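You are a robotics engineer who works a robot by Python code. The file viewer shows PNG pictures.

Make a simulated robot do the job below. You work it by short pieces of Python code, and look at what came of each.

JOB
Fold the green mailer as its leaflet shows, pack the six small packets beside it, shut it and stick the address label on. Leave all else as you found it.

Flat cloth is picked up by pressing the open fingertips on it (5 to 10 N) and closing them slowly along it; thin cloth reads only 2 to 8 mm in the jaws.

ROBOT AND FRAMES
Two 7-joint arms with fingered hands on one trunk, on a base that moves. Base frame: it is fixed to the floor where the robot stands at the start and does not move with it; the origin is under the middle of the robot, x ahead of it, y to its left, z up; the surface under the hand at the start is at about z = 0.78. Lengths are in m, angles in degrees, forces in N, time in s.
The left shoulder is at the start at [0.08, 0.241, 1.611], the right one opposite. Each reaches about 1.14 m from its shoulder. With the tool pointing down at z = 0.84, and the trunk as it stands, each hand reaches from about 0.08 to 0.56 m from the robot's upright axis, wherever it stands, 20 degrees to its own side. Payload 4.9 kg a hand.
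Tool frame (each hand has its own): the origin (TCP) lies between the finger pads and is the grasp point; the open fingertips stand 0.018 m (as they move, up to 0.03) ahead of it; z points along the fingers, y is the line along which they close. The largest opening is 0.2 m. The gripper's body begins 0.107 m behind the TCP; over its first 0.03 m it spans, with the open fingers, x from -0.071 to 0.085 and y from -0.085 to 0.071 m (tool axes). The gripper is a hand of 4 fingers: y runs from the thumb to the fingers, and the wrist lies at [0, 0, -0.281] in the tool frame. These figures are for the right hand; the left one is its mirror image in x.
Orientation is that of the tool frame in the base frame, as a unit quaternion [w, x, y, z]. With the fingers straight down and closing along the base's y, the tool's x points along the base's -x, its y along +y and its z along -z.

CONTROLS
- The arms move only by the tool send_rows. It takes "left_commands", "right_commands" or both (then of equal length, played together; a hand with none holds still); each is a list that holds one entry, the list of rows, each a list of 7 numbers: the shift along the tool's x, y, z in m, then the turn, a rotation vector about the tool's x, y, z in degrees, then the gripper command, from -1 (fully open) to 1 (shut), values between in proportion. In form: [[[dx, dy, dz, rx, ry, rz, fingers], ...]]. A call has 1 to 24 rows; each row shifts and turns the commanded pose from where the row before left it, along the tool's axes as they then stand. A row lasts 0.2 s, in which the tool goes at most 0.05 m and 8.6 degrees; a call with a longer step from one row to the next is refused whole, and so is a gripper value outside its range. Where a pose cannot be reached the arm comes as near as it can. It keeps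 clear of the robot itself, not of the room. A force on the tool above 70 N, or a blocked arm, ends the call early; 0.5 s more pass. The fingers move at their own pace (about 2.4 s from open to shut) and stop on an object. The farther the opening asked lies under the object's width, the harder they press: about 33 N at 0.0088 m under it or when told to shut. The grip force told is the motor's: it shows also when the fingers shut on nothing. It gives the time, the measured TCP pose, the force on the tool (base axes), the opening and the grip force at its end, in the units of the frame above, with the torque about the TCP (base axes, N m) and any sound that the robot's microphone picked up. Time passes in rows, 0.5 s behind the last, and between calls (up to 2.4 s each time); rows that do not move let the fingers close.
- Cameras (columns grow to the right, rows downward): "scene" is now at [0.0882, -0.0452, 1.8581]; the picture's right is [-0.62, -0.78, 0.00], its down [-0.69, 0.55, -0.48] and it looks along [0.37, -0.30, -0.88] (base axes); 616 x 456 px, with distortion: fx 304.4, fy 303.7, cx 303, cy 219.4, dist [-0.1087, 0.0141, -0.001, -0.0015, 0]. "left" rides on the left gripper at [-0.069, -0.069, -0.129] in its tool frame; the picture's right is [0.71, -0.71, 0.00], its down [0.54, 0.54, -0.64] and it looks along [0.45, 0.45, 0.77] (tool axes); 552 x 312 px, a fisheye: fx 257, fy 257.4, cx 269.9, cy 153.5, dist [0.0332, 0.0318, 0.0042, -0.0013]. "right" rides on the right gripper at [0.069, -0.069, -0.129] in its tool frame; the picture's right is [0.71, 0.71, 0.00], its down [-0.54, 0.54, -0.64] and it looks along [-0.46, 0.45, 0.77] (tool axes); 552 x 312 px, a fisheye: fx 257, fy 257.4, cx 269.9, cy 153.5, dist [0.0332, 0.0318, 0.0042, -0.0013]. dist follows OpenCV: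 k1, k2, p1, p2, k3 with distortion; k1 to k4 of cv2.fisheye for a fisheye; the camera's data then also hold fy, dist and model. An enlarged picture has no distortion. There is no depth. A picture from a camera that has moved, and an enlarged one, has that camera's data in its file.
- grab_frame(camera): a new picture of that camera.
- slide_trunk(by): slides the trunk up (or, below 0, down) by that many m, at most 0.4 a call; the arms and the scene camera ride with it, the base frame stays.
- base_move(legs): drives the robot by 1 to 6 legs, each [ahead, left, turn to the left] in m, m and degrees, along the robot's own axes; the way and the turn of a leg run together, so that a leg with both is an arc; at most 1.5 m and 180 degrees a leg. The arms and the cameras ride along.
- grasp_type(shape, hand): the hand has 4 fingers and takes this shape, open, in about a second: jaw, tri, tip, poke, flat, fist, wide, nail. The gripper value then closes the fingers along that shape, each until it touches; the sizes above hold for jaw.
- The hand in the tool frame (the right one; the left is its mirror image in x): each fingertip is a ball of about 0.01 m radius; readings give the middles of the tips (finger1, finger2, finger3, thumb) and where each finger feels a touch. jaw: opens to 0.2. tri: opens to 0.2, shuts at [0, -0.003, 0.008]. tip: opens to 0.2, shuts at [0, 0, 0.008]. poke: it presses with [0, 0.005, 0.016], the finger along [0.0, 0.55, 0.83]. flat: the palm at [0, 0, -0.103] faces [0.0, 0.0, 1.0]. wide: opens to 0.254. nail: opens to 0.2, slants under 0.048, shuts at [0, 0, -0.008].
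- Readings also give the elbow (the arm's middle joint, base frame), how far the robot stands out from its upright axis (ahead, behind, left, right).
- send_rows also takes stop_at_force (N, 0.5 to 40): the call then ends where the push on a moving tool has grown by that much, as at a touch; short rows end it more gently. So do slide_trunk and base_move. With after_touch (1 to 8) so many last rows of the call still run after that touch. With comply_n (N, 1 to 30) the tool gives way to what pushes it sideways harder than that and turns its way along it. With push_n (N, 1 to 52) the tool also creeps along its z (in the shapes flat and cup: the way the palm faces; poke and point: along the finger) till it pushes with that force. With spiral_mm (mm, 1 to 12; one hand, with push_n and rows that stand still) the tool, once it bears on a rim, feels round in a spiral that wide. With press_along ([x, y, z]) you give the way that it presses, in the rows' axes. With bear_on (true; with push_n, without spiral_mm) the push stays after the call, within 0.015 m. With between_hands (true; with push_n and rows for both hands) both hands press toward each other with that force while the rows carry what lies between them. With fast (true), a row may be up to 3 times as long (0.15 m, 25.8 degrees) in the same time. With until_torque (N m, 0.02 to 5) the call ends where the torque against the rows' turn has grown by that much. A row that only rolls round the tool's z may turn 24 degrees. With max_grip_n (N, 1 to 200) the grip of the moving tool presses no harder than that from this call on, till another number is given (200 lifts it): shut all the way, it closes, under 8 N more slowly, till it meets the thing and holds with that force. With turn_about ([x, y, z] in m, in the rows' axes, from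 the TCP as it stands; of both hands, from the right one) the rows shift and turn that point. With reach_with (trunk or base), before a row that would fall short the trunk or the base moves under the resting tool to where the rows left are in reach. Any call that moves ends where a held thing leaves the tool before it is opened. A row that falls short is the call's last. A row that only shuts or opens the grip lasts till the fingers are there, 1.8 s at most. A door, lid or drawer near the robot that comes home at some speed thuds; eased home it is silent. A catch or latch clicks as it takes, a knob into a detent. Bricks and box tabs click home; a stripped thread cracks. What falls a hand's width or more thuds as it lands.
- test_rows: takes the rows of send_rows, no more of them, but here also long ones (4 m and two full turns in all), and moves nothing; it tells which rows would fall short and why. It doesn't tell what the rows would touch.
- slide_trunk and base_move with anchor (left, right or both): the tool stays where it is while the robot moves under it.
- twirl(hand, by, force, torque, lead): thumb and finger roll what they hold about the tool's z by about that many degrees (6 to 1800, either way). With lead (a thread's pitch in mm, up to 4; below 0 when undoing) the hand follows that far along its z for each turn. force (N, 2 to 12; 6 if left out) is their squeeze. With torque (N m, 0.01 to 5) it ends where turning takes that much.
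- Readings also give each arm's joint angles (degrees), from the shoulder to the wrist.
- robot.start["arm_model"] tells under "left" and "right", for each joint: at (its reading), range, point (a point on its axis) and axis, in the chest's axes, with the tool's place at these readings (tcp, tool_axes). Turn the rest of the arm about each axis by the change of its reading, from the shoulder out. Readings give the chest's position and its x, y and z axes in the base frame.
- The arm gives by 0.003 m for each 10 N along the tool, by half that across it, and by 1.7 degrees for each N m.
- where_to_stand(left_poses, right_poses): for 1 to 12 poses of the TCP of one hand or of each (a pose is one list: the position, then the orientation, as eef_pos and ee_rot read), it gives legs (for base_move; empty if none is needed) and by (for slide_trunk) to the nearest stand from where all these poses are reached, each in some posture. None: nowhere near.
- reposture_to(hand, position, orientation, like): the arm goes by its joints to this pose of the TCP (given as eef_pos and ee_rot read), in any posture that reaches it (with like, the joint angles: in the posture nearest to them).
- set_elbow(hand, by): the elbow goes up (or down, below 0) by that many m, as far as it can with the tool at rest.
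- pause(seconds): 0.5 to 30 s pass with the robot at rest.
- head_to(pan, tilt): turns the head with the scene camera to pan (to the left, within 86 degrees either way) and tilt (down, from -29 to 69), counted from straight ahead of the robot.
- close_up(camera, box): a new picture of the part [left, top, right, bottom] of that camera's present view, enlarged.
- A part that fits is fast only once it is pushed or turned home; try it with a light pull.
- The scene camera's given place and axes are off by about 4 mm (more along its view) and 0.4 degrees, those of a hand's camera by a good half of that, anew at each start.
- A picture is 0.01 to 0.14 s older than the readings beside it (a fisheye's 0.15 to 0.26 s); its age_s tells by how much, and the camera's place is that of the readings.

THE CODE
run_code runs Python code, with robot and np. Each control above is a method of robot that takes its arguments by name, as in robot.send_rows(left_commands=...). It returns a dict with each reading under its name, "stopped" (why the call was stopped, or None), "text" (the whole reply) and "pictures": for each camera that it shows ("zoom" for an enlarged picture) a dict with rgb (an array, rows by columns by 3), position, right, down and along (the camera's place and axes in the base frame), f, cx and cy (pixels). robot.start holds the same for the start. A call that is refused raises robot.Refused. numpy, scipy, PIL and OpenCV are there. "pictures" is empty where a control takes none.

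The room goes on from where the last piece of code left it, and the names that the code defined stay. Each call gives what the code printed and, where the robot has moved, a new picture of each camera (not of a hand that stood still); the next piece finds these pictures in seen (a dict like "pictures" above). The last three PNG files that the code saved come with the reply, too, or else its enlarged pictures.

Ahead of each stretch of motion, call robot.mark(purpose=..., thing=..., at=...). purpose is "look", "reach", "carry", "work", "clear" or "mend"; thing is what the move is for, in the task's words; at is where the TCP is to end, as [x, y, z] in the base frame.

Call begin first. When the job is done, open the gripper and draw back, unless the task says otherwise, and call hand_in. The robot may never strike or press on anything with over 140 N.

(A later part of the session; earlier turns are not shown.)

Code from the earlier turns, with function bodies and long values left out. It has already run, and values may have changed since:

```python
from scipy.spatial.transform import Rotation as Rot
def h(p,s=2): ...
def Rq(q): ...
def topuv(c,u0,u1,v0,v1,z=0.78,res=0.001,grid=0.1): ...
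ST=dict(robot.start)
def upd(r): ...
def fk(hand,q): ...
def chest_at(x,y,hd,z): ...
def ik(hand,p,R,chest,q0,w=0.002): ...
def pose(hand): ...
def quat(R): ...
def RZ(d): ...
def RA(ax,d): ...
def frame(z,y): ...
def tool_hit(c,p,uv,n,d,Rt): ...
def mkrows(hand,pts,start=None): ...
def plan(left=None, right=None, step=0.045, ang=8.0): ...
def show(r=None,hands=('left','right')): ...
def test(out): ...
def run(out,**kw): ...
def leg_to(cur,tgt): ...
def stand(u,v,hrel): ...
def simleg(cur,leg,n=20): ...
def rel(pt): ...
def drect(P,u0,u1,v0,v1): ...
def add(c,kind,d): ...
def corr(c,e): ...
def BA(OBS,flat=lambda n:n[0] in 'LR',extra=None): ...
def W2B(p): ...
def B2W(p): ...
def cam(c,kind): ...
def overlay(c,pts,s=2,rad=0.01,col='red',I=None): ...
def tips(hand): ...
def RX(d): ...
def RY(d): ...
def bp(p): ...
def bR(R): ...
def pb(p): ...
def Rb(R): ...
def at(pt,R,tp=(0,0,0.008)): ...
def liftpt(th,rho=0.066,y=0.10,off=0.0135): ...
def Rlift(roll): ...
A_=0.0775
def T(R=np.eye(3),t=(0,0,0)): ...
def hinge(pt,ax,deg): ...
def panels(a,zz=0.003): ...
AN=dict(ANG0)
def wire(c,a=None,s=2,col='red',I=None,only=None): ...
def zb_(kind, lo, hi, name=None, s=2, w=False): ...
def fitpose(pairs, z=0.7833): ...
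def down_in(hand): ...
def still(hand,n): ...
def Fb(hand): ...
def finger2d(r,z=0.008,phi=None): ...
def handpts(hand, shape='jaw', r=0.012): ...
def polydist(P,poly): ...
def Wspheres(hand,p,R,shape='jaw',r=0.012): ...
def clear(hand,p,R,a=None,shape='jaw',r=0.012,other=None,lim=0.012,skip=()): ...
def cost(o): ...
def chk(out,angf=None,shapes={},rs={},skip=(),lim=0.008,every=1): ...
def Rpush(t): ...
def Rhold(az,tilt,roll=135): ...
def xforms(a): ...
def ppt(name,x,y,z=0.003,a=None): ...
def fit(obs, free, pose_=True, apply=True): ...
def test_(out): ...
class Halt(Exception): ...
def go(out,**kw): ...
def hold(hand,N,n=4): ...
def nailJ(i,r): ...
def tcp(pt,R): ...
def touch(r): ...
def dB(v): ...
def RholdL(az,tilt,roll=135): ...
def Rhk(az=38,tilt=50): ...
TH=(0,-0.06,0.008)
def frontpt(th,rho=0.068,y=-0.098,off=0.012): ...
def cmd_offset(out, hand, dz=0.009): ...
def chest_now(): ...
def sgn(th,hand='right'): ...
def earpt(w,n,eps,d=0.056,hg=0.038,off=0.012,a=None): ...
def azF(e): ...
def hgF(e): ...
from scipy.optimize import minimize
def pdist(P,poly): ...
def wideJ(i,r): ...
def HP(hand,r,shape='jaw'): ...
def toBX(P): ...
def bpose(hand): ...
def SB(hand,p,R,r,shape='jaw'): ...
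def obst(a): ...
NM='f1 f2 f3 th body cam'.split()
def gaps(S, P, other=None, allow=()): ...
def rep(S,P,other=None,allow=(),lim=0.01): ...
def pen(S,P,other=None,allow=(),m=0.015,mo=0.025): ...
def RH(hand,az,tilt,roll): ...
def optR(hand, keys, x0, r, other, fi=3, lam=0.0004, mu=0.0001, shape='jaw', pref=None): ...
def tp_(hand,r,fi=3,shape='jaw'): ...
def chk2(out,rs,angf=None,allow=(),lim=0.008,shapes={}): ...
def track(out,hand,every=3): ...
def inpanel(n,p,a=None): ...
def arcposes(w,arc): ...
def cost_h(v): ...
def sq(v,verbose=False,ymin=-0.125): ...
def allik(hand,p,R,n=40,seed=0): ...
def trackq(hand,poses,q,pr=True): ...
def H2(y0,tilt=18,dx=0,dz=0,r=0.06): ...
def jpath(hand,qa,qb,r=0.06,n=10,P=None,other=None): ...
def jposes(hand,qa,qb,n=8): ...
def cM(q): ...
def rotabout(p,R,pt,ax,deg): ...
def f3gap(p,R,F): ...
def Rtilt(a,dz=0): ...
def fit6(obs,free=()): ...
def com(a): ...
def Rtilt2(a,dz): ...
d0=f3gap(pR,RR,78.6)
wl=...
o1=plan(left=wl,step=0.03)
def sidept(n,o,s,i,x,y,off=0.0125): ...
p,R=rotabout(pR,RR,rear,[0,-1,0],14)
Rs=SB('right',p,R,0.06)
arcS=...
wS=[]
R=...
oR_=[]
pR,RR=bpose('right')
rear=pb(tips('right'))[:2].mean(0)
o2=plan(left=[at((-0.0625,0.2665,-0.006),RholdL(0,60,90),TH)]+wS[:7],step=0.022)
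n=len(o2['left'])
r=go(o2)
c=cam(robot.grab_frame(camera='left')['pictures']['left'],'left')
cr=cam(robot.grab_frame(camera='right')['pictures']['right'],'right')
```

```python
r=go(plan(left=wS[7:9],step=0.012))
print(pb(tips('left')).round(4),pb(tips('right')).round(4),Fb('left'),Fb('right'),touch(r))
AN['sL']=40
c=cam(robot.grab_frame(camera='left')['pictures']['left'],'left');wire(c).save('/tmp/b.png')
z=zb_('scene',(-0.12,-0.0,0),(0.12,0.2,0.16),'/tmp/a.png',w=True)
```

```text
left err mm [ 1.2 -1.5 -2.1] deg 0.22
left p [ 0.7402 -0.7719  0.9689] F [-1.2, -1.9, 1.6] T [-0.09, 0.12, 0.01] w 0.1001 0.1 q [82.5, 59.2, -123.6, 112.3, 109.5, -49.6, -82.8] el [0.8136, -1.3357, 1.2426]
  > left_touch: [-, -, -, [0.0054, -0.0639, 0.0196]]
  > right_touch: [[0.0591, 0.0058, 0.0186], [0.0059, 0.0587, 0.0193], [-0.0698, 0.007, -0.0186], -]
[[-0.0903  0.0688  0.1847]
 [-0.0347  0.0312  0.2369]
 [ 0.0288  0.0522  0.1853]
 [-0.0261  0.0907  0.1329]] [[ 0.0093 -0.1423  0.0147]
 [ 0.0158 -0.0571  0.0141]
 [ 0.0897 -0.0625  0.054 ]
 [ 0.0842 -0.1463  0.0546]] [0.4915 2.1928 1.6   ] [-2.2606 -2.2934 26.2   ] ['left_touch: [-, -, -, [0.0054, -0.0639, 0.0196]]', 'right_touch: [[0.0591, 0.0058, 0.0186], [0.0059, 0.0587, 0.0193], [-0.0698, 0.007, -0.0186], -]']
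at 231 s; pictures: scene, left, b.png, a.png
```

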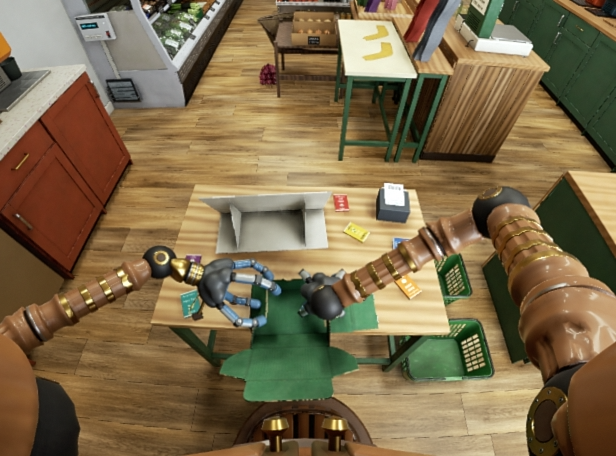

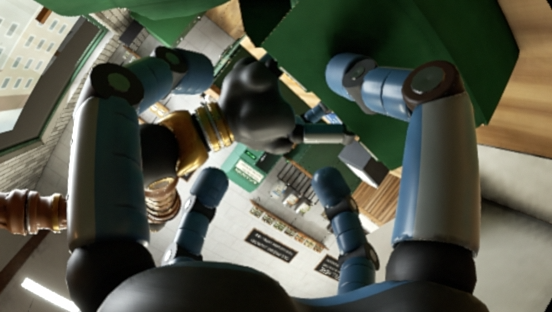

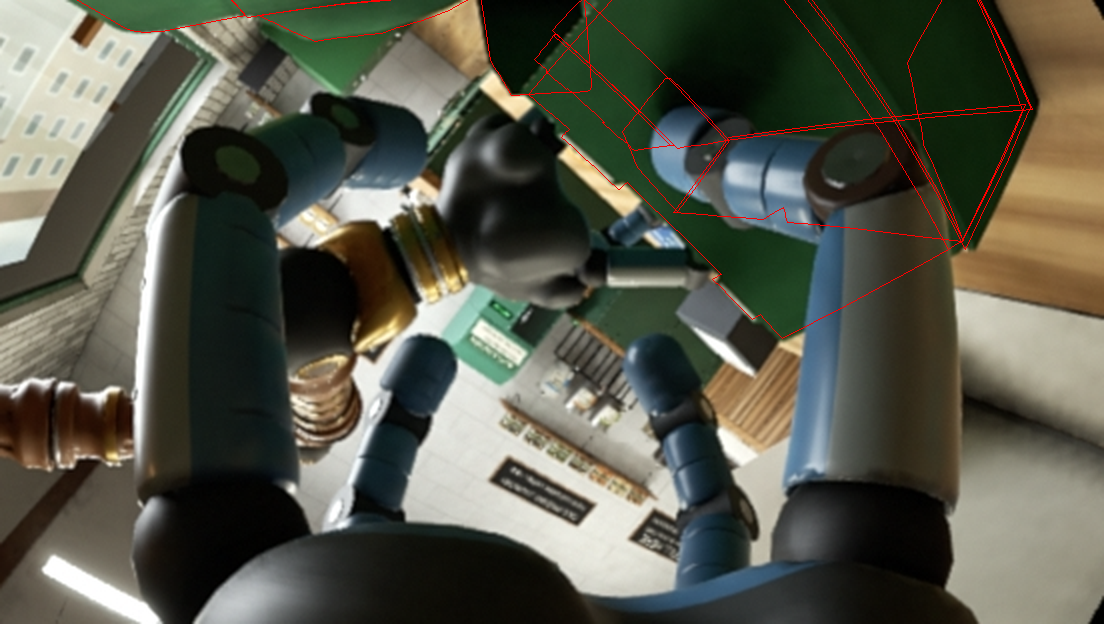

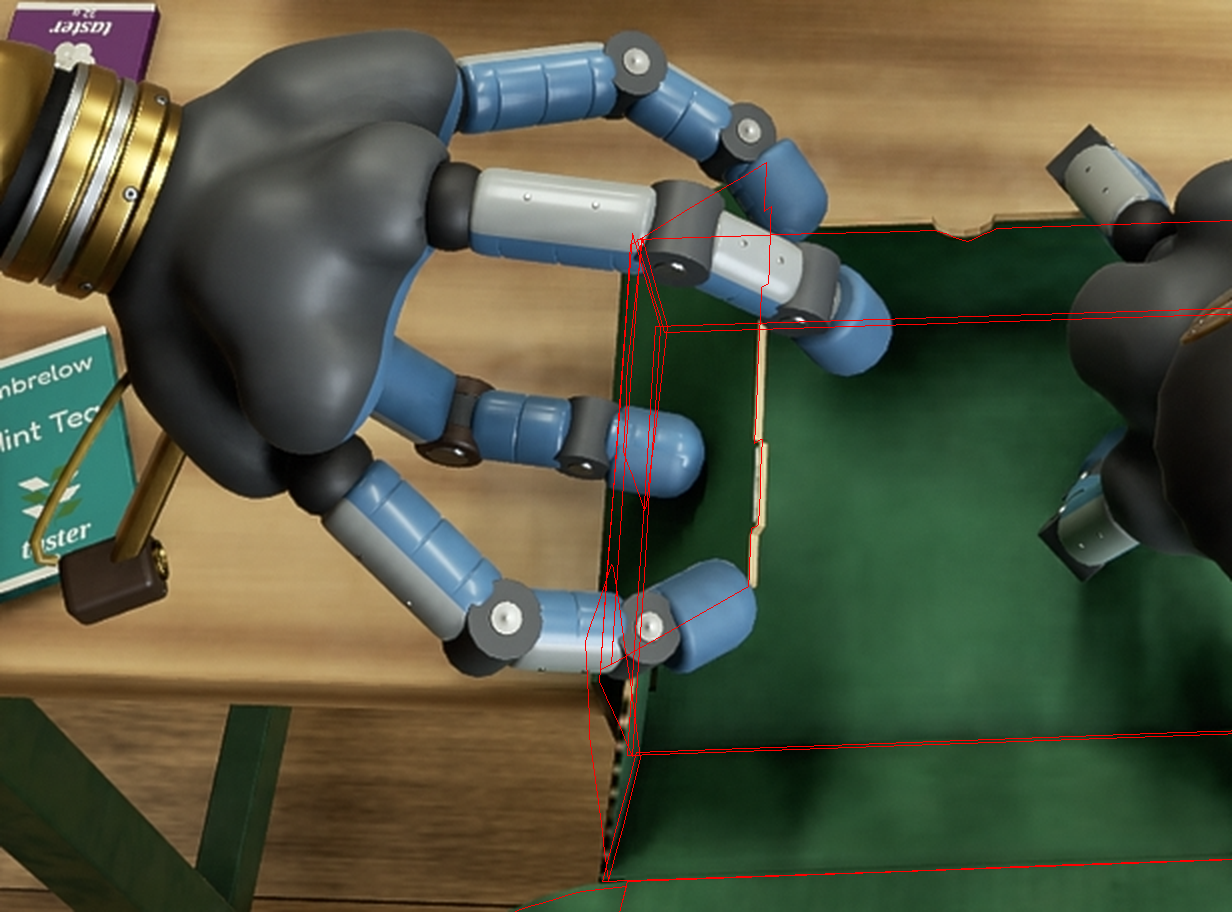

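```python
r=go(plan(left=wS[9:],step=0.012))
print(pb(tips('left')).round(4),pb(tips('right')).round(4),Fb('left'),Fb('right'),touch(r))
AN['sL']=44;AN['iL']=44
c=cam(robot.grab_frame(camera='left')['pictures']['left'],'left');wire(c).save('/tmp/b.png')
z=zb_('scene',(-0.12,-0.0,0),(0.12,0.2,0.16),'/tmp/a.png',w=True)
z2=zb_('scene',(-0.12,0.06,0.03),(-0.04,0.14,0.11),'/tmp/c.png')
```

```text
left err mm [ 0.3 -0.7  2.8] deg 0.56
left p [ 0.7552 -0.7385  0.9275] F [-0.9, -0.9, 4.2] T [-0.18, 0.13, -0.02] w 0.0991 0.1 q [69.4, 63.2, -125.4, 114.0, 93.1, -43.0, -65.5] el [0.7382, -1.2923, 1.2666]
  > left_touch: [-, -, -, [0.0056, -0.061, 0.0177]]
  > right_touch: [[0.0592, 0.0059, 0.018], [0.0061, 0.0587, 0.0208], [-0.0704, 0.0067, -0.0181], -]
[[-0.0926  0.038   0.1413]
 [-0.0427 -0.0143  0.1861]
 [ 0.0248  0.0123  0.1428]
 [-0.0251  0.0646  0.1019]] [[ 0.0111 -0.1419  0.0143]
 [ 0.0153 -0.0572  0.0146]
 [ 0.0884 -0.0618  0.0562]
 [ 0.0837 -0.1465  0.0549]] [0.5451 1.1502 4.2   ] [-2.0859 -3.0804 26.2   ] ['left_touch: [-, -, -, [0.0056, -0.061, 0.0177]]', 'right_touch: [[0.0592, 0.0059, 0.018], [0.0061, 0.0587, 0.0208], [-0.0704, 0.0067, -0.0181], -]']
at 233 s; pictures: scene, left, b.png, a.png, c.png
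```

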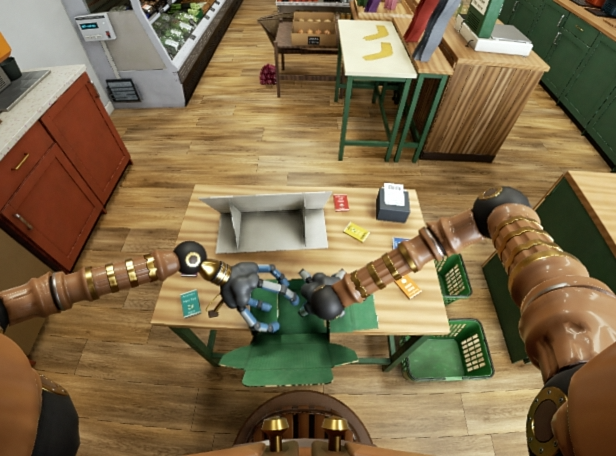

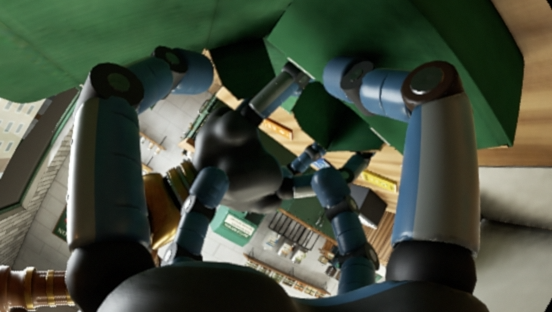

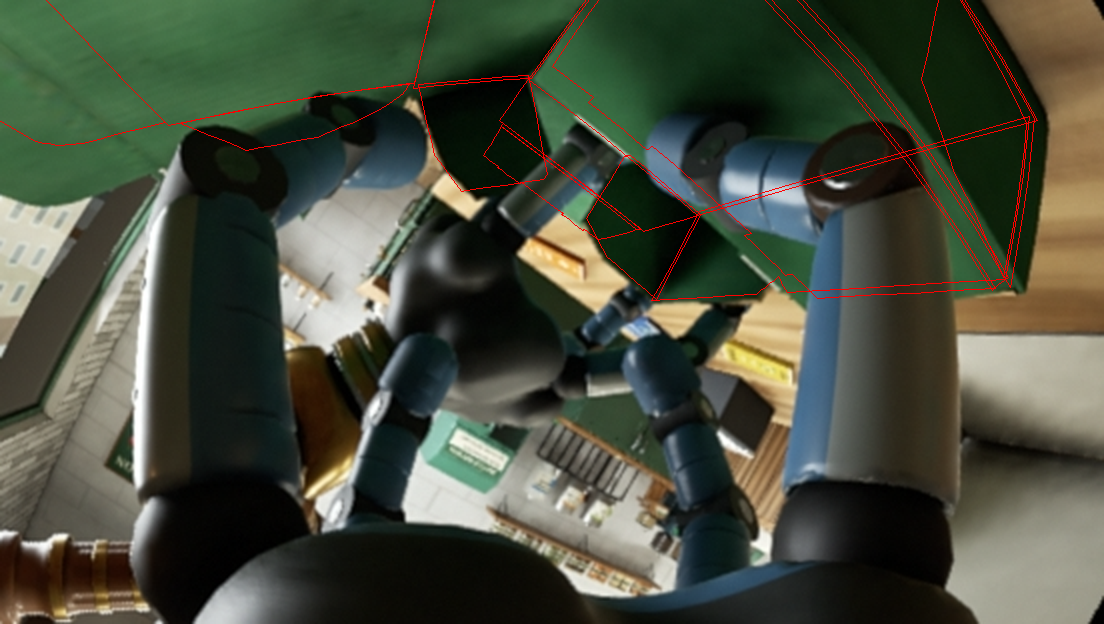

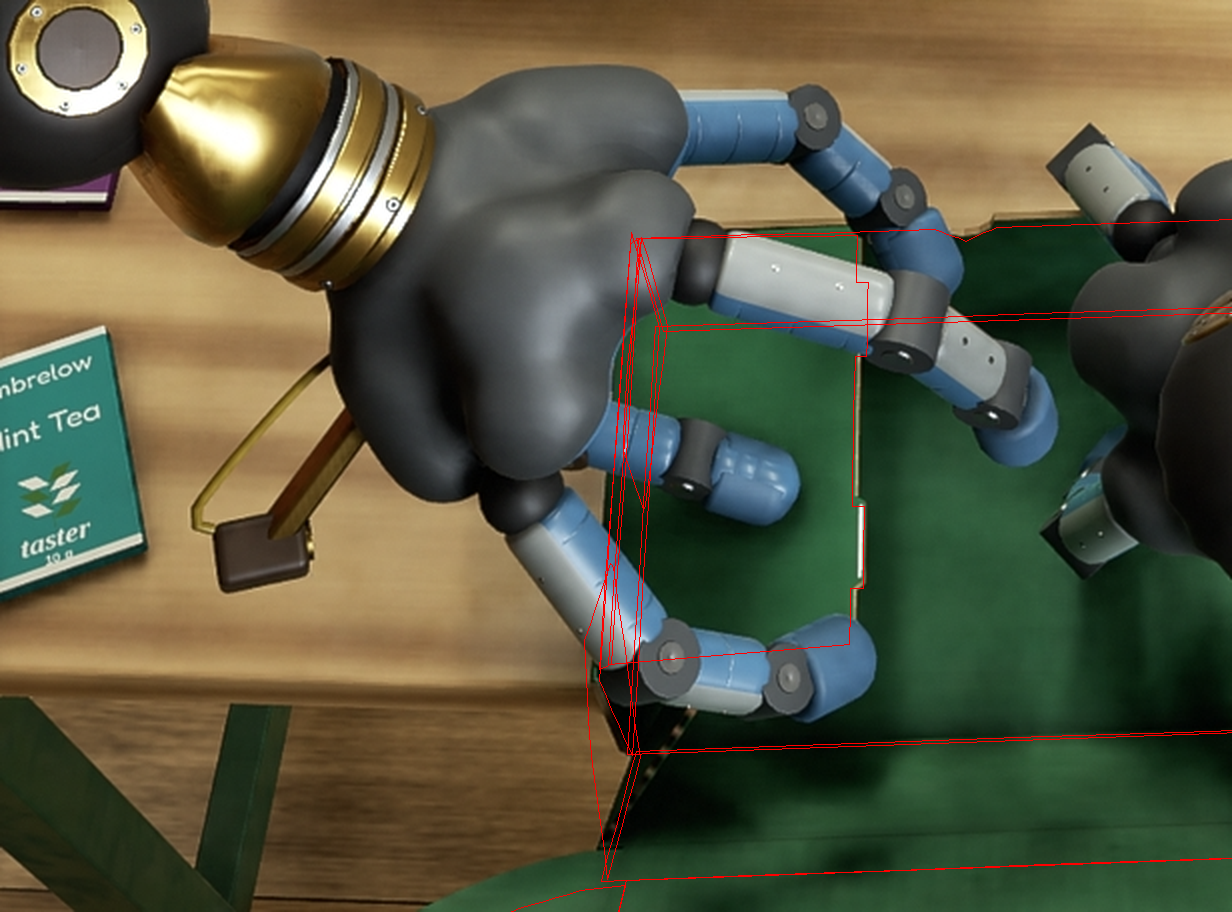

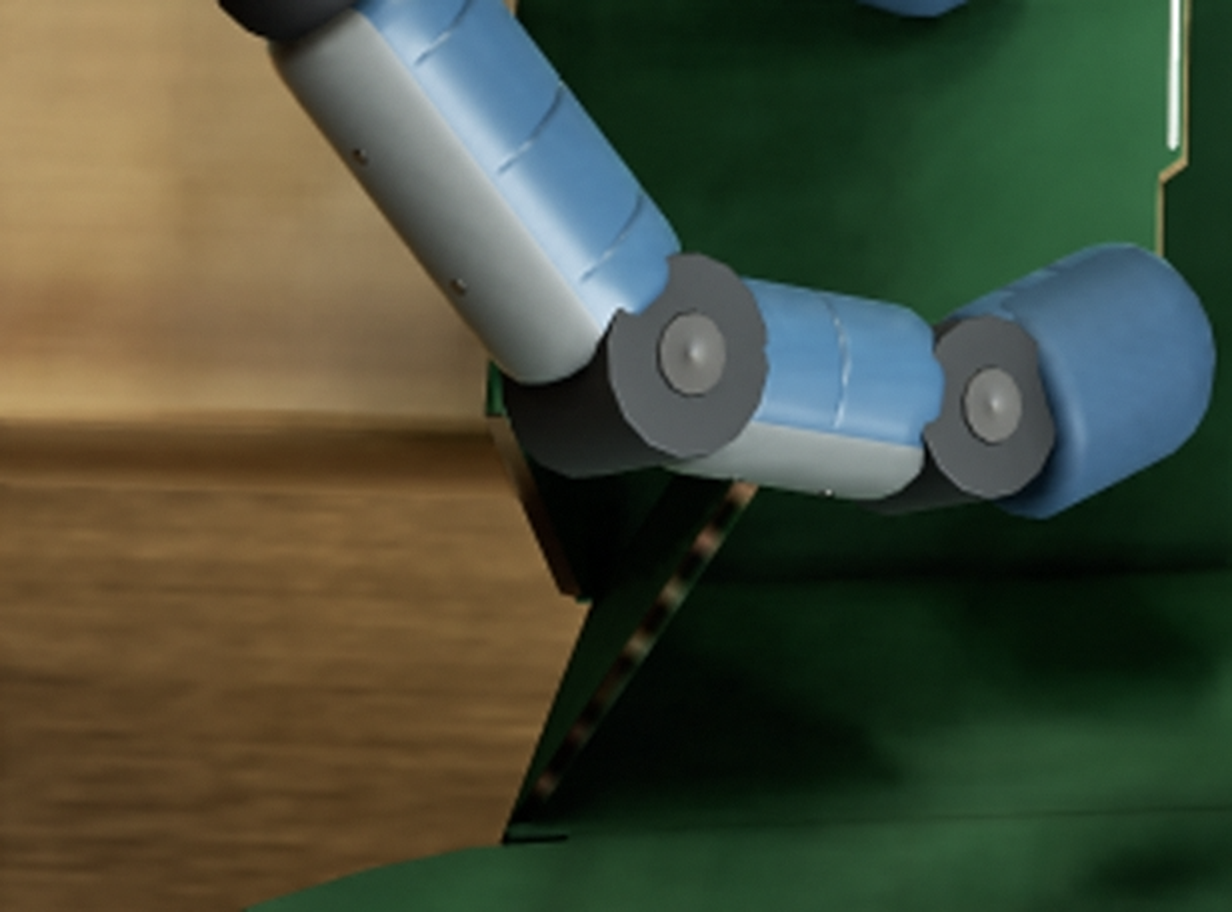

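```python
z=zb_('scene',(-0.3,-0.3,0),(0.17,0.3,0.12),'/tmp/a.png',w=True)
aU=dict(AN,F=90,B=90,eFR=90,eBR=86,eFL=90,eBL=90,oL=90,sL=35,iL=35);PU=obst(aU)
def SW(p,R,r):
    r=float(r);a=np.floor(r*200)/200;t=(r-a)*200;S=HP('right',round(a,3),'wide')*(1-t)+HP('right',round(a+0.005,3),'wide')*t;S[:,4:]=np.round(S[:,4:]);S[:,:3]=S[:,:3]@R.T+p;S[:,3]=np.where(S[:,4]<4,0.0105,S[:,3]);return S
def sq(v,verbose=False):
    p=np.array(v[:3])*.001;R=Rhold(*v[3:6]);r=np.clip(v[6]*.001,0.085,0.125);S=SW(p,R,r)
    T_=S[[15,33,51,69],:3];f,b,lo=T_[2],T_[0],T_[3]
    c=((f[0]-0.0895)**2+(b[0]+0.0895)**2+(lo[2]-0.0145)**2)*1e6
    c+=(max(0,-0.10-f[1])**2+max(0,0.04-f[2])**2+max(0,f[2]-0.066)**2+max(0,-0.045-lo[0])**2)*1e6
    db=pdist(np.array([[-0.0775,b[1]-0.007,b[2]-0.005]]),PU['dR'])[0];c+=db**2*1e6
    al=[('F',2),('eFR',2),('dR',0),('oR',3),('table',3),('iR',3),('sR',3)]
    c+=pen(S,PU,None,al,m=0.006)*10+(v[4]-65)**2*0.002+(r-0.1)**2*1e3
    if verbose: print(np.round(v,0),round(c,2),'front',f.round(3),'back',b.round(3),'low',lo.round(3),'top',T_[1].round(3),'wrist',(p-R[:,2]*0.281).round(2),rep(S,PU,None,al,0.012))
    return c
sols=[]
for x0 in([0,-130,100,25,70,70,102],[0,-120,100,35,75,65,108],[0,-130,95,20,60,75,100]):
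    s=minimize(sq,x0,method='BFGS',options=dict(maxiter=60,eps=0.05));sq(s.x,True);sols.append(s)
```

```text
[   3. -142.  111.   25.   81.   65.  105.] 1.94 front [ 0.089 -0.1    0.066] back [-0.089 -0.17   0.153] low [-0.034 -0.167  0.015] top [ 0.034 -0.104  0.204] wrist [ 0.12 -0.39  0.15] {'F': (10, 'f3'), 'eFR': (10, 'f3'), 'oR': (7, 'th'), 'sR': (9, 'th'), 'iR': (10, 'th'), 'dR': (4, 'f1'), 'table': (10, 'th')}
[   2. -139.  107.   31.   77.   55.  115.] 4.41 front [ 0.089 -0.1    0.042] back [-0.089 -0.17   0.17 ] low [-0.045 -0.187  0.014] top [ 0.045 -0.083  0.198] wrist [ 0.14 -0.37  0.17] {'F': (10, 'f3'), 'eFR': (10, 'f3'), 'oR': (12, 'th'), 'sR': (11, 'th'), 'iR': (10, 'th'), 'dR': (2, 'f1')}
[   3. -142.  111.   25.   81.   65.  105.] 1.94 front [ 0.089 -0.1    0.066] back [-0.089 -0.17   0.153] low [-0.033 -0.167  0.015] top [ 0.033 -0.103  0.204] wrist [ 0.12 -0.39  0.15] {'F': (10, 'f3'), 'eFR': (10, 'f3'), 'oR': (7, 'th'), 'sR': (9, 'th'), 'iR': (10, 'th'), 'dR': (4, 'f1'), 'table': (10, 'th')}
at 233 s; pictures: a.png
```

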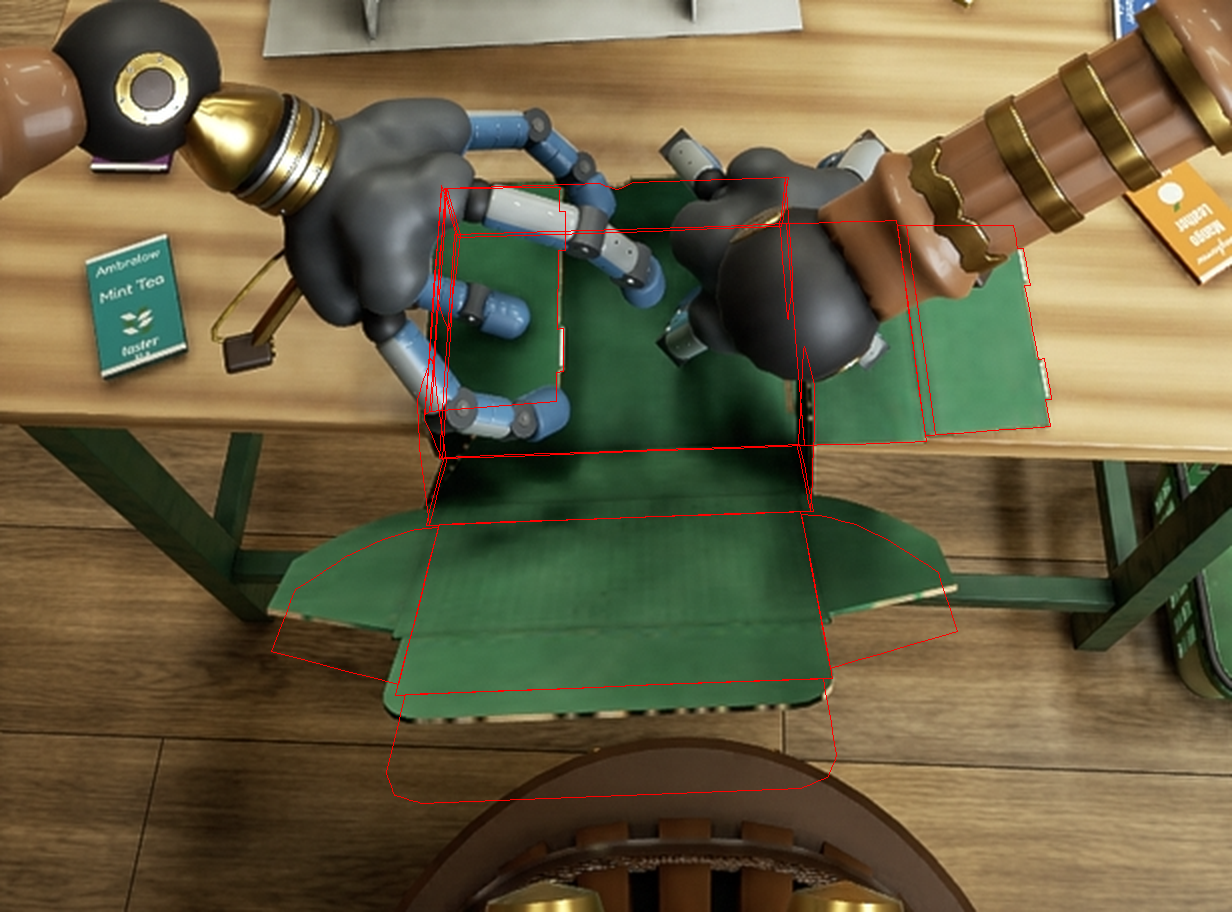

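```python
fit([(z,h((957,588)),'dR',(-0.2733,-0.177,0.0015)),(z,h((268,612)),'dL',(-0.2733,0.177,0.0015))],['B'],pose_=False)
vF=sols[0].x
def backpt(B,hh,y,off=0.012): return ppt('dR',-(A_+hh),y,0.0015-off,dict(AN,B=B))
K=[(52,75,backpt(52,0.17,-0.205,0.02),None),(52,75,backpt(52,0.168,-0.167,0.016),None),(62,75,backpt(62,0.164,-0.167),None),(72,75,backpt(72,0.16,-0.168),None),(82,75,backpt(82,0.156,-0.168),None),(87,72,backpt(87,0.153,-0.169),(0.118,-0.135,0.08)),(88,72,backpt(88,0.152,-0.169),(0.118,-0.10,0.068))]
KP=[obst(dict(aU,B=k[0],F=k[1])) for k in K]
def kpose(i,x):
    R=Rhold(*x[:3]);r=np.clip(x[3]*.001,0.09,0.134);S=SW(np.zeros(3),R,r);p=K[i][2]-S[15,:3];S[:,:3]+=p;return p,R,r,S
def kc(i,x):
    p,R,r,S=kpose(i,x);c=pen(S,KP[i],None,[('dR',0)],m=0.008)*10
    if K[i][3] is not None: c+=((S[51,:3]-K[i][3])**2).sum()*(1e5 if i==6 else 2e4)
    return c+max(0,0.024-S[54:72,2].min())**2*1e5
def fK(v):
    X=v.reshape(-1,4);c=0;g=np.zeros_like(X)
    for i in range(len(X)):
        c0=kc(i,X[i]);c+=c0
        for j in range(4): x=X[i].copy();x[j]+=0.2;g[i,j]=(kc(i,x)-c0)/0.2
    Y=np.vstack([X,vF[3:]]);D=np.diff(Y,axis=0);lam=0.01;c+=lam*(D**2).sum();g-=2*lam*D;g[1:]+=2*lam*D[:-1]
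    return c,g.ravel()
X0=np.array([[20,60,100,120],[20,60,100,120],[20,62,95,120],[20,65,88,120],[20,68,80,120],[18,72,72,120],[22,75,68,118]],float)
s=minimize(fK,X0.ravel(),jac=True,method='L-BFGS-B',options=dict(maxiter=80));XK=s.x.reshape(-1,4);print(s.fun)
for i,x in enumerate(XK):
    p,R,r,S=kpose(i,x);print(x.round(0),'tcp',p.round(3),'front',S[51,:3].round(3),'low',S[69,:3].round(3),'top',S[33,:3].round(3),rep(S,KP[i],None,[('dR',0)],0.015))
ch=chest_now();poses=[tcp(*kpose(i,x)[:2]) for i,x in enumerate(XK)]+[tcp(vF[:3]*.001,Rhold(*vF[3:6]))]
Q=trackq('right',poses,np.array([70,55,-120,95,110,-55,-70.]))
```

```text
pose [-0.0632  0.0339  1.2045] {'B': 52.0} res mm [1.2 1.3]
49.87271265001047
[ -7.  87.  90. 100.] tcp [-0.1   -0.226  0.124] front [ 0.    -0.231  0.125] low [-0.099 -0.223  0.024] top [-0.099 -0.213  0.224] {}
[-7. 85. 89. 99.] tcp [-0.096 -0.187  0.123] front [ 0.004 -0.191  0.122] low [-0.097 -0.187  0.024] top [-0.093 -0.171  0.222] {'dR': (10, 'f1')}
[ -7.  84.  85. 101.] tcp [-0.066 -0.188  0.133] front [ 0.035 -0.193  0.123] low [-0.075 -0.189  0.032] top [-0.055 -0.171  0.232] {'dR': (8, 'f1')}
[ -4.  81.  80. 103.] tcp [-0.037 -0.185  0.134] front [ 0.065 -0.187  0.116] low [-0.055 -0.191  0.032] top [-0.019 -0.163  0.234] {'dR': (8, 'f1')}
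[  1.  78.  75. 105.] tcp [-0.009 -0.179  0.13 ] front [ 0.092 -0.175  0.103] low [-0.035 -0.194  0.029] top [ 0.017 -0.149  0.228] {'dR': (6, 'f1')}
[ 15.  70.  71. 111.] tcp [ 0.009 -0.161  0.123] front [ 0.111 -0.139  0.087] low [-0.019 -0.198  0.022] top [ 0.032 -0.11   0.219] {'oR': (8, 'th'), 'sR': (8, 'th'), 'iR': (9, 'th'), 'dR': (3, 'f1'), 'table': (11, 'th')}
[ 30.  59.  66. 119.] tcp [ 0.013 -0.138  0.114] front [ 0.118 -0.103  0.072] low [-0.001 -0.209  0.02 ] top [ 0.024 -0.063  0.205] {'F': (5, 'f3'), 'eFR': (8, 'f3'), 'oR': (9, 'th'), 'sR': (7, 'th'), 'iR': (6, 'th'), 'dR': (-2, 'f1'), 'table': (9, 'th')}
[ 107.   45. -133.   88.  135.  -71. -122.] 0.0 0.0 el [-0.47 -0.56  0.37]
[ 106.   45. -135.   92.  133.  -65. -118.] 0.0 0.0 el [-0.47 -0.56  0.37]
[ 101.   45. -131.   92.  134.  -63. -112.] 0.0 0.0 el [-0.44 -0.56  0.37]
[  93.   46. -127.   90.  134.  -63. -105.] 0.0 0.0 el [-0.4  -0.57  0.38]
[  83.   48. -122.   87.  134.  -63.  -98.] 0.0 0.0 el [-0.34 -0.58  0.4 ]
[  67.   53. -118.   82.  132.  -66.  -93.] 0.0 0.0 el [-0.24 -0.58  0.43]
[  53.   60. -117.   82.  126.  -67.  -86.] 0.0 0.0 el [-0.16 -0.55  0.47]
[  53.   48. -111.   63.  139.  -85.  -98.] 0.0 0.0 el [-0.19 -0.51  0.4 ]
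at 233 s; pictures: none, as the robot has not moved
```

```python
def side2d(o,s,i):
    d=lambda a:np.array([np.cos(np.radians(a)),np.sin(np.radians(a))])
    A0=np.array([0.1185,0.0015]);A1=A0+0.0795*d(o);A2=A1+0.0065*d(o+s);return np.array([A0,A1,A2,A2+0.0785*d(o+s+i)])
def segd(P,L):
    o=[]
    for a,b in zip(L[:-1],L[1:]):
        e=b-a;t=np.clip((P-a)@e/(e@e),0,1);o.append(np.linalg.norm(P-a-t[:,None]*e,axis=1))
    return np.min(o,0)
def simside(hand,poses,st,rest=(45,43),stop=90,sub=8,rf=None):
    sg=1 if hand=='left' else -1;st=np.array(st,float)
    for j in range(len(poses)-1):
        (p0,R0,r0),(p1,R1,r1)=poses[j],poses[j+1];rv=Rot.from_matrix(R0.T@R1).as_rotvec();m=max(sub,int(np.linalg.norm(p1-p0)/0.002))
        for t in np.linspace(0,1,m+1)[1:]:
            S=SB(hand,p0+(p1-p0)*t,R0@Rot.from_rotvec(rv*t).as_matrix(),round(r0+(r1-r0)*t,3));S=S[(np.abs(S[:,0])<0.078)&(S[:,4]<4)];P=np.c_[sg*S[:,1],S[:,2]]
            def E(v):
                dd=0.0125-segd(P,side2d(v[0],v[1]/2,v[1]/2))
                eo=v[0]-rest[0];es=v[1]-rest[1];hub=lambda e,y:0.5*e*e/y if e<y else e-y/2
                return 0.16*hub(eo,rest[0])+0.19*hub(es,rest[1])+2*max(0,v[0]-stop)**2+3e6*(np.maximum(0,dd)**2).sum()
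            for it in range(40):
                g=np.array([(E(st+d)-E(st-d))/0.02 for d in(np.array([0.01,0]),np.array([0,0.01]))]);n=np.linalg.norm(g)
                if n<1e-3: break
                a=0.6;e0=E(st)
                while a>0.004 and E(st-a*g/n)>=e0: a/=2
                st=st-a*g/n
        L=side2d(st[0],st[1]/2,st[1]/2);dd=segd(P,L)
        print(j+1,'o,sigma',st.round(0),'edge',L[-1].round(3),'touch',sorted({NM[int(k)] for k in S[dd<0.0132,4]}),'tips',SB(hand,p1,R1,round(r1,3))[[15,33,51,69],:3].round(3).tolist())
    return st
def sqpose(hand,up,tilt,r,x=0.0,az=0,roll=135):
    # square grip; 'up' = (|y|,z) of the inner (upper) pair of tips
    R=RH(hand,az,tilt,roll);T_=SB(hand,np.zeros(3),R,round(r,3))[[15,33,51,69],:3];sg=1 if hand=='left' else -1
    return np.array([x,sg*up[0],up[1]])-T_[[1,2]].mean(0),R,r
pL,RL=bpose('left')
def thp(pt,az,tilt,roll): R=RholdL(az,tilt,roll);return np.array(pt)-R@TH,R,0.06
HO=[(pL,RL,0.06),thp((-0.005,0.082,0.124),9,44,102),thp((0.02,0.108,0.116),5,40,118),thp((0.036,0.128,0.098),2,38,130),sqpose('left',(0.072,0.124),38,0.06)]
st=simside('left',HO,(90,84))
for p,R,r in HO: print(rep(SB('left',p,R,r),{k:v for k,v in obst(AN).items() if k not in('oL','sL','iL')},SB('right',*bpose('right'),0.06),lim=0.02))
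Q=trackq('left',[tcp(p,R) for p,R,r in HO],np.array(ST['left_joint angles'],float))
```

```text
1 o,sigma [81. 72.] edge [0.059 0.122] touch ['th'] tips [[-0.08, 0.06, 0.156], [-0.043, 0.003, 0.206], [0.033, 0.024, 0.173], [-0.005, 0.082, 0.124]]
2 o,sigma [79. 67.] edge [0.066 0.13 ] touch ['th'] tips [[-0.062, 0.096, 0.132], [-0.043, 0.032, 0.184], [0.039, 0.044, 0.168], [0.02, 0.108, 0.116]]
3 o,sigma [85. 57.] edge [0.06  0.134] touch ['th'] tips [[-0.049, 0.125, 0.103], [-0.044, 0.058, 0.155], [0.041, 0.061, 0.15], [0.036, 0.128, 0.098]]
4 o,sigma [90. 62.] edge [0.046 0.124] touch ['f2', 'f3'] tips [[-0.042, 0.139, 0.072], [-0.042, 0.072, 0.124], [0.042, 0.072, 0.124], [0.042, 0.139, 0.072]]
{}
{}
{}
{'eFL': (13, 'th'), 'eBL': (1, 'f1')}
{'eFL': (8, 'th'), 'eBL': (4, 'f1')}
[  69.   63. -125.  113.   93.  -43.  -65.] 0.0 0.0 el [-0.2   0.56  0.48]
[  69.   66. -124.  117.   90.  -43.  -69.] 0.0 0.0 el [-0.2   0.57  0.51]
[  70.   69. -125.  117.   85.  -41.  -79.] 0.0 0.0 el [-0.2   0.58  0.52]
[  71.   69. -127.  115.   83.  -39.  -89.] 0.0 0.0 el [-0.21  0.58  0.52]
[  72.   68. -129.  112.   83.  -37.  -97.] 0.0 0.0 el [-0.22  0.58  0.51]
at 233 s; pictures: none, as the robot has not moved
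```

```python
HO=[(pL,RL,0.06),thp((-0.005,0.082,0.124),9,46,102),thp((0.02,0.108,0.116),5,45,118),thp((0.037,0.127,0.096),2,45,131),sqpose('left',(0.074,0.121),46,0.06)]
st=simside('left',HO,(90,84))
o=plan(left=[tcp(p,R) for p,R,r in HO[1:]],step=0.015)
robot.mark(purpose='reach',thing='left inner wall of the mailer (grip astride the side wall)',at=o['left'][-1][0].tolist())
r=go(o)
print(pb(tips('left')).round(4),Fb('left'),Fb('right'),touch(r))
AN.update(oL=st[0],sL=st[1]/2,iL=st[1]/2)
c=cam(robot.grab_frame(camera='left')['pictures']['left'],'left');wire(c).save('/tmp/b.png')
z=zb_('scene',(-0.3,-0.3,0),(0.17,0.3,0.12),'/tmp/a.png',w=True)
```

```text
1 o,sigma [81. 72.] edge [0.059 0.122] touch ['th'] tips [[-0.08, 0.061, 0.157], [-0.042, 0.005, 0.208], [0.033, 0.026, 0.175], [-0.005, 0.082, 0.124]]
2 o,sigma [79. 66.] edge [0.066 0.13 ] touch ['th'] tips [[-0.062, 0.098, 0.134], [-0.043, 0.038, 0.191], [0.04, 0.049, 0.173], [0.02, 0.108, 0.116]]
3 o,sigma [88. 56.] edge [0.055 0.133] touch ['th'] tips [[-0.048, 0.126, 0.1], [-0.044, 0.066, 0.16], [0.041, 0.067, 0.156], [0.037, 0.127, 0.096]]
4 o,sigma [90. 63.] edge [0.045 0.122] touch ['f2', 'f3'] tips [[-0.042, 0.133, 0.06], [-0.042, 0.074, 0.121], [0.042, 0.074, 0.121], [0.042, 0.133, 0.06]]
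left err mm [ 1.3  1.8 -1.4] deg 1.44
left p [ 0.6994 -0.7992  0.8746] F [-0.1, -2.2, 0.1] T [0.1, 0.08, 0.01] w 0.1002 0.0 q [79.1, 60.3, -127.6, 107.0, 94.7, -42.0, -114.7] el [0.7949, -1.3267, 1.2465]
  > left_touch: [-, -, [0.0588, -0.0059, 0.0192], -]
  > right_touch: [[0.0591, 0.0066, 0.0191], [0.006, 0.0596, 0.0199], [-0.0701, 0.0065, -0.0177], -]
[[-0.0447  0.1328  0.0568]
 [-0.0424  0.0724  0.1211]
 [ 0.042   0.0714  0.119 ]
 [ 0.0413  0.131   0.0578]] [-0.6453  2.1056  0.1   ] [-2.5565 -1.7619 28.    ] ['left_touch: [-, -, [0.0588, -0.0059, 0.0192], -]', 'right_touch: [[0.0591, 0.0066, 0.0191], [0.006, 0.0596, 0.0199], [-0.0701, 0.0065, -0.0177], -]']
at 236 s; pictures: scene, left, b.png, a.png
```

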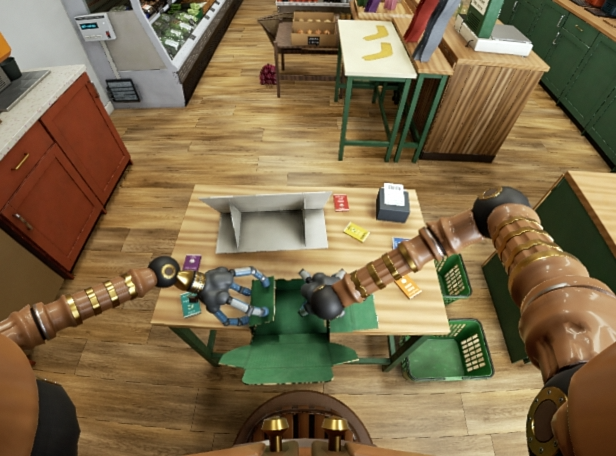

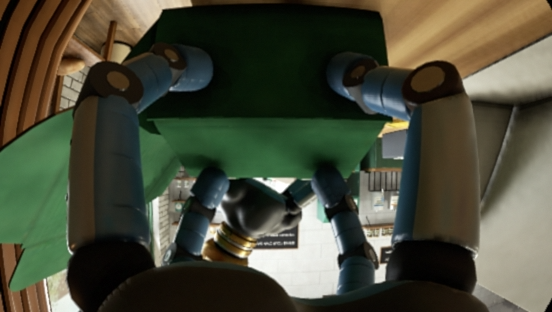

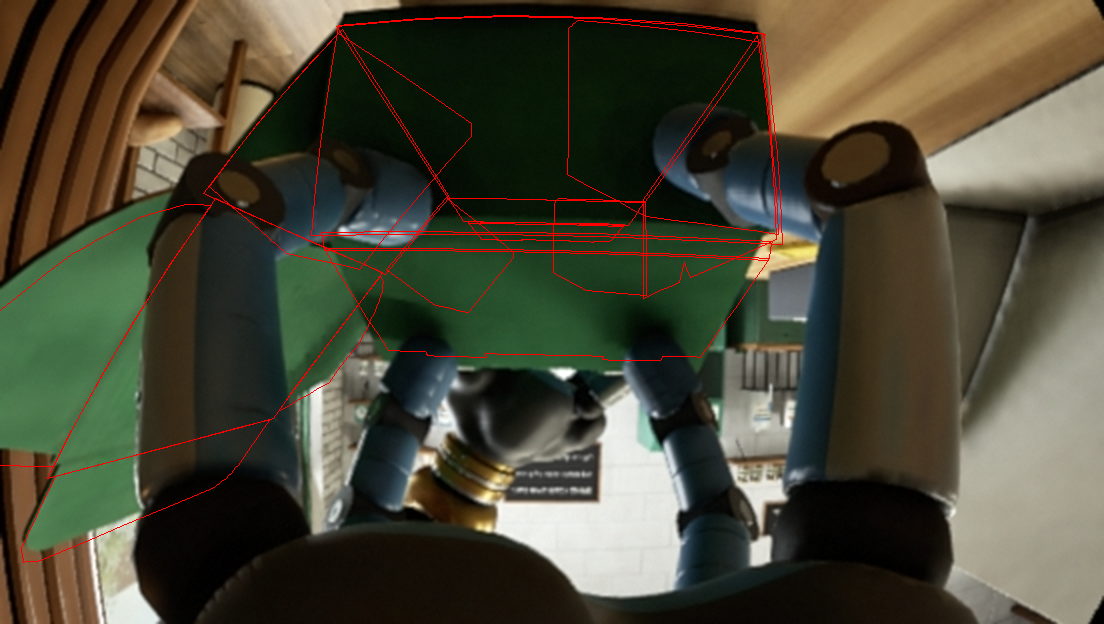

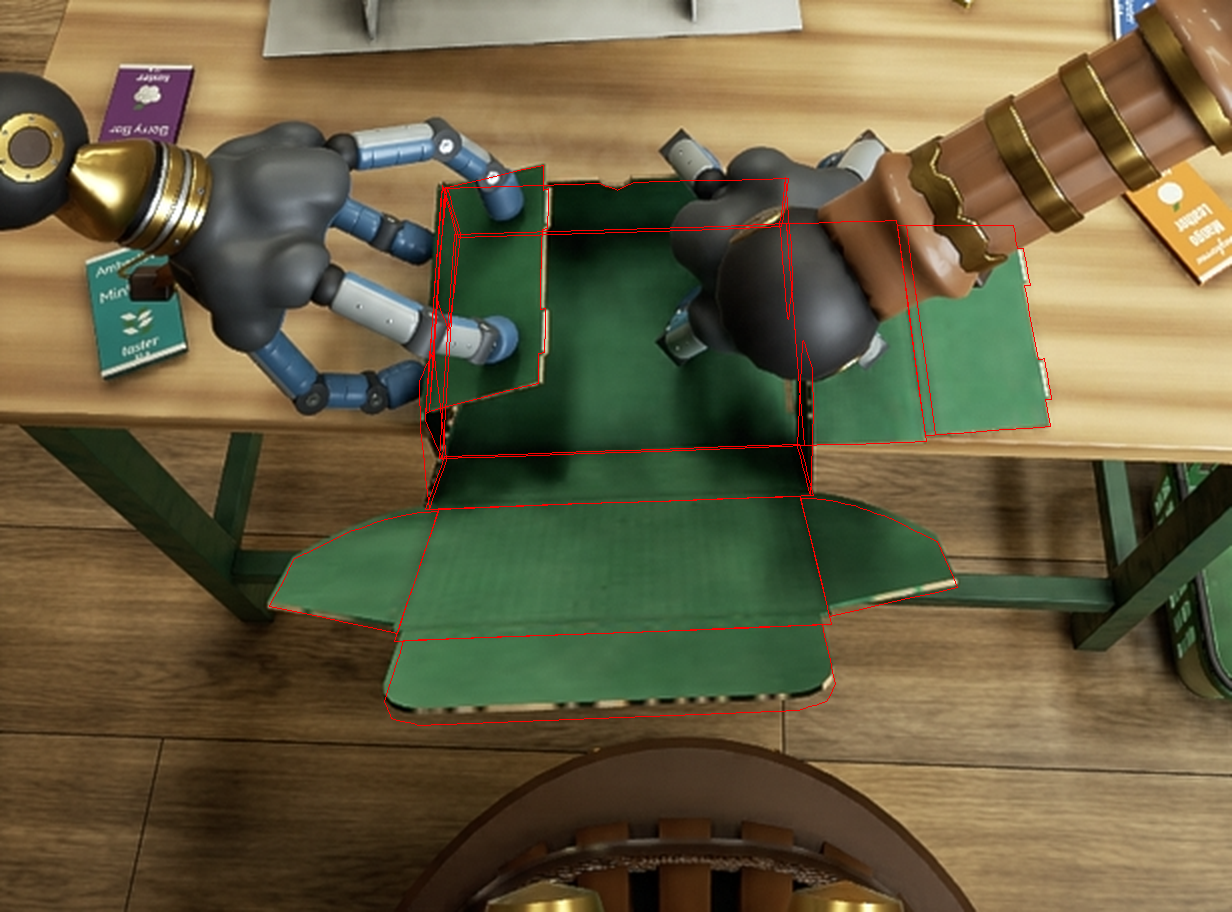

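```python
AN['B']=53
def sq11(v,verbose=False): return sq(np.r_[v,110],verbose)
s=minimize(sq11,vF[:6],method='BFGS',options=dict(maxiter=60,eps=0.05));sq11(s.x,True);vG=s.x
K=[(53,75,backpt(53,0.17,-0.207,0.02),None),(53,75,backpt(53,0.168,-0.167,0.016),None),(63,75,backpt(63,0.162,-0.167),None),(73,75,backpt(73,0.156,-0.167),None),(82,75,backpt(82,0.15,-0.167),None),(88,73,backpt(88,0.146,-0.167),(0.114,-0.14,0.075)),(89,76,backpt(89,0.146,-0.167),(0.109,-0.113,0.07))]
KP=[obst(dict(aU,B=k[0],F=k[1])) for k in K]
def kpose(i,x):
    R=Rhold(*x[:3]);S=SW(np.zeros(3),R,0.11);p=K[i][2]-S[15,:3];S[:,:3]+=p;return p,R,0.11,S
_kc=kc
def kc2(i,x): return _kc(i,x)+(0.02*(x[0]-6)**2 if i<4 else 0)
def fK(v):
    X=v.reshape(-1,3);c=0;g=np.zeros_like(X)
    for i in range(len(X)):
        c0=kc2(i,X[i]);c+=c0
        for j in range(3): x=X[i].copy();x[j]+=0.2;g[i,j]=(kc2(i,x)-c0)/0.2
    Y=np.vstack([X,vG[3:]]);D=np.diff(Y,axis=0);lam=0.01;c+=lam*(D**2).sum();g-=2*lam*D;g[1:]+=2*lam*D[:-1]
    return c,g.ravel()
s=minimize(fK,XK[:,:3].ravel(),jac=True,method='L-BFGS-B',options=dict(maxiter=80));XK2=s.x.reshape(-1,3);print(s.fun)
for i,x in enumerate(XK2):
    p,R,r_,S=kpose(i,x);print(x.round(0),'back',S[15,:3].round(3),'front',S[51,:3].round(3),'low',S[69,:3].round(3),'top',S[33,:3].round(3),rep(S,KP[i],None,[('dR',0)],0.015))
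ch=chest_now();poses=[tcp(*kpose(i,x)[:2]) for i,x in enumerate(XK2)]+[tcp(vG[:3]*.001,Rhold(*vG[3:6]))]
Q=trackq('right',poses,np.array([70,55,-120,95,110,-55,-70.]))
```

```text
[   3. -142.  111.   26.   83.   61.  110.] 2.28 front [ 0.089 -0.1    0.056] back [-0.089 -0.17   0.163] low [-0.043 -0.17   0.015] top [ 0.043 -0.101  0.205] wrist [ 0.12 -0.39  0.15] {'F': (10, 'f3'), 'eFR': (10, 'f3'), 'oR': (8, 'th'), 'sR': (9, 'th'), 'iR': (11, 'th'), 'dR': (3, 'f1'), 'table': (11, 'th')}
63.76602524920922
[ 5. 92. 94.] back [-0.196 -0.207  0.125] front [ 0.023 -0.188  0.142] low [-0.079 -0.193  0.024] top [-0.094 -0.202  0.243] {'oR': (10, 'th'), 'sR': (11, 'th'), 'iR': (12, 'th'), 'table': (14, 'th')}
[ 4. 92. 94.] back [-0.191 -0.167  0.126] front [ 0.028 -0.152  0.14 ] low [-0.075 -0.155  0.024] top [-0.089 -0.165  0.243] {'oR': (10, 'th'), 'sR': (15, 'th'), 'dR': (8, 'f1'), 'table': (13, 'th')}
[ 1. 91. 88.] back [-0.162 -0.167  0.14 ] front [ 0.058 -0.162  0.134] low [-0.055 -0.162  0.027] top [-0.049 -0.167  0.247] {'oR': (14, 'th'), 'dR': (6, 'f1')}
[ 0. 87. 84.] back [-0.135 -0.167  0.147] front [ 0.084 -0.168  0.123] low [-0.037 -0.174  0.026] top [-0.013 -0.161  0.244] {'oR': (12, 'th'), 'dR': (6, 'f1')}
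[-0. 78. 80.] back [-0.11  -0.167  0.148] front [ 0.106 -0.176  0.11 ] low [-0.021 -0.194  0.024] top [ 0.017 -0.149  0.235] {'oR': (10, 'th'), 'sR': (10, 'th'), 'iR': (12, 'th'), 'dR': (5, 'f1'), 'table': (13, 'th')}
[13. 66. 72.] back [-0.095 -0.167  0.147] front [ 0.115 -0.146  0.085] low [-0.013 -0.206  0.021] top [ 0.033 -0.107  0.211] {'oR': (9, 'th'), 'sR': (7, 'th'), 'iR': (7, 'th'), 'dR': (1, 'f1'), 'table': (10, 'th')}
[23. 63. 69.] back [-0.092 -0.167  0.147] front [ 0.11  -0.119  0.076] low [-0.009 -0.201  0.02 ] top [ 0.028 -0.085  0.203] {'F': (3, 'f3'), 'eFR': (3, 'f3'), 'oR': (7, 'th'), 'sR': (7, 'th'), 'iR': (7, 'th'), 'dR': (-2, 'f1'), 'table': (10, 'th')}
[  97.   38. -122.   79.  130.  -86. -122.] 0.0 0.0 el [-0.41 -0.52  0.34]
[  98.   36. -124.   81.  130.  -82. -121.] 0.0 0.0 el [-0.41 -0.51  0.33]
[  95.   36. -121.   81.  131.  -80. -114.] 0.0 0.0 el [-0.4  -0.51  0.34]
[  91.   38. -119.   82.  129.  -75. -107.] 0.0 0.0 el [-0.38 -0.53  0.35]
[  87.   42. -117.   86.  125.  -68.  -98.] 0.0 0.0 el [-0.37 -0.55  0.37]
[  71.   50. -114.   85.  120.  -68.  -86.] 0.0 0.0 el [-0.27 -0.57  0.41]
[  62.   52. -112.   81.  120.  -72.  -85.] 0.0 0.0 el [-0.22 -0.55  0.42]
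[  54.   44. -105.   61.  133.  -89.  -92.] 0.0 0.0 el [-0.2  -0.49  0.38]
at 236 s; pictures: none, as the robot has not moved
```

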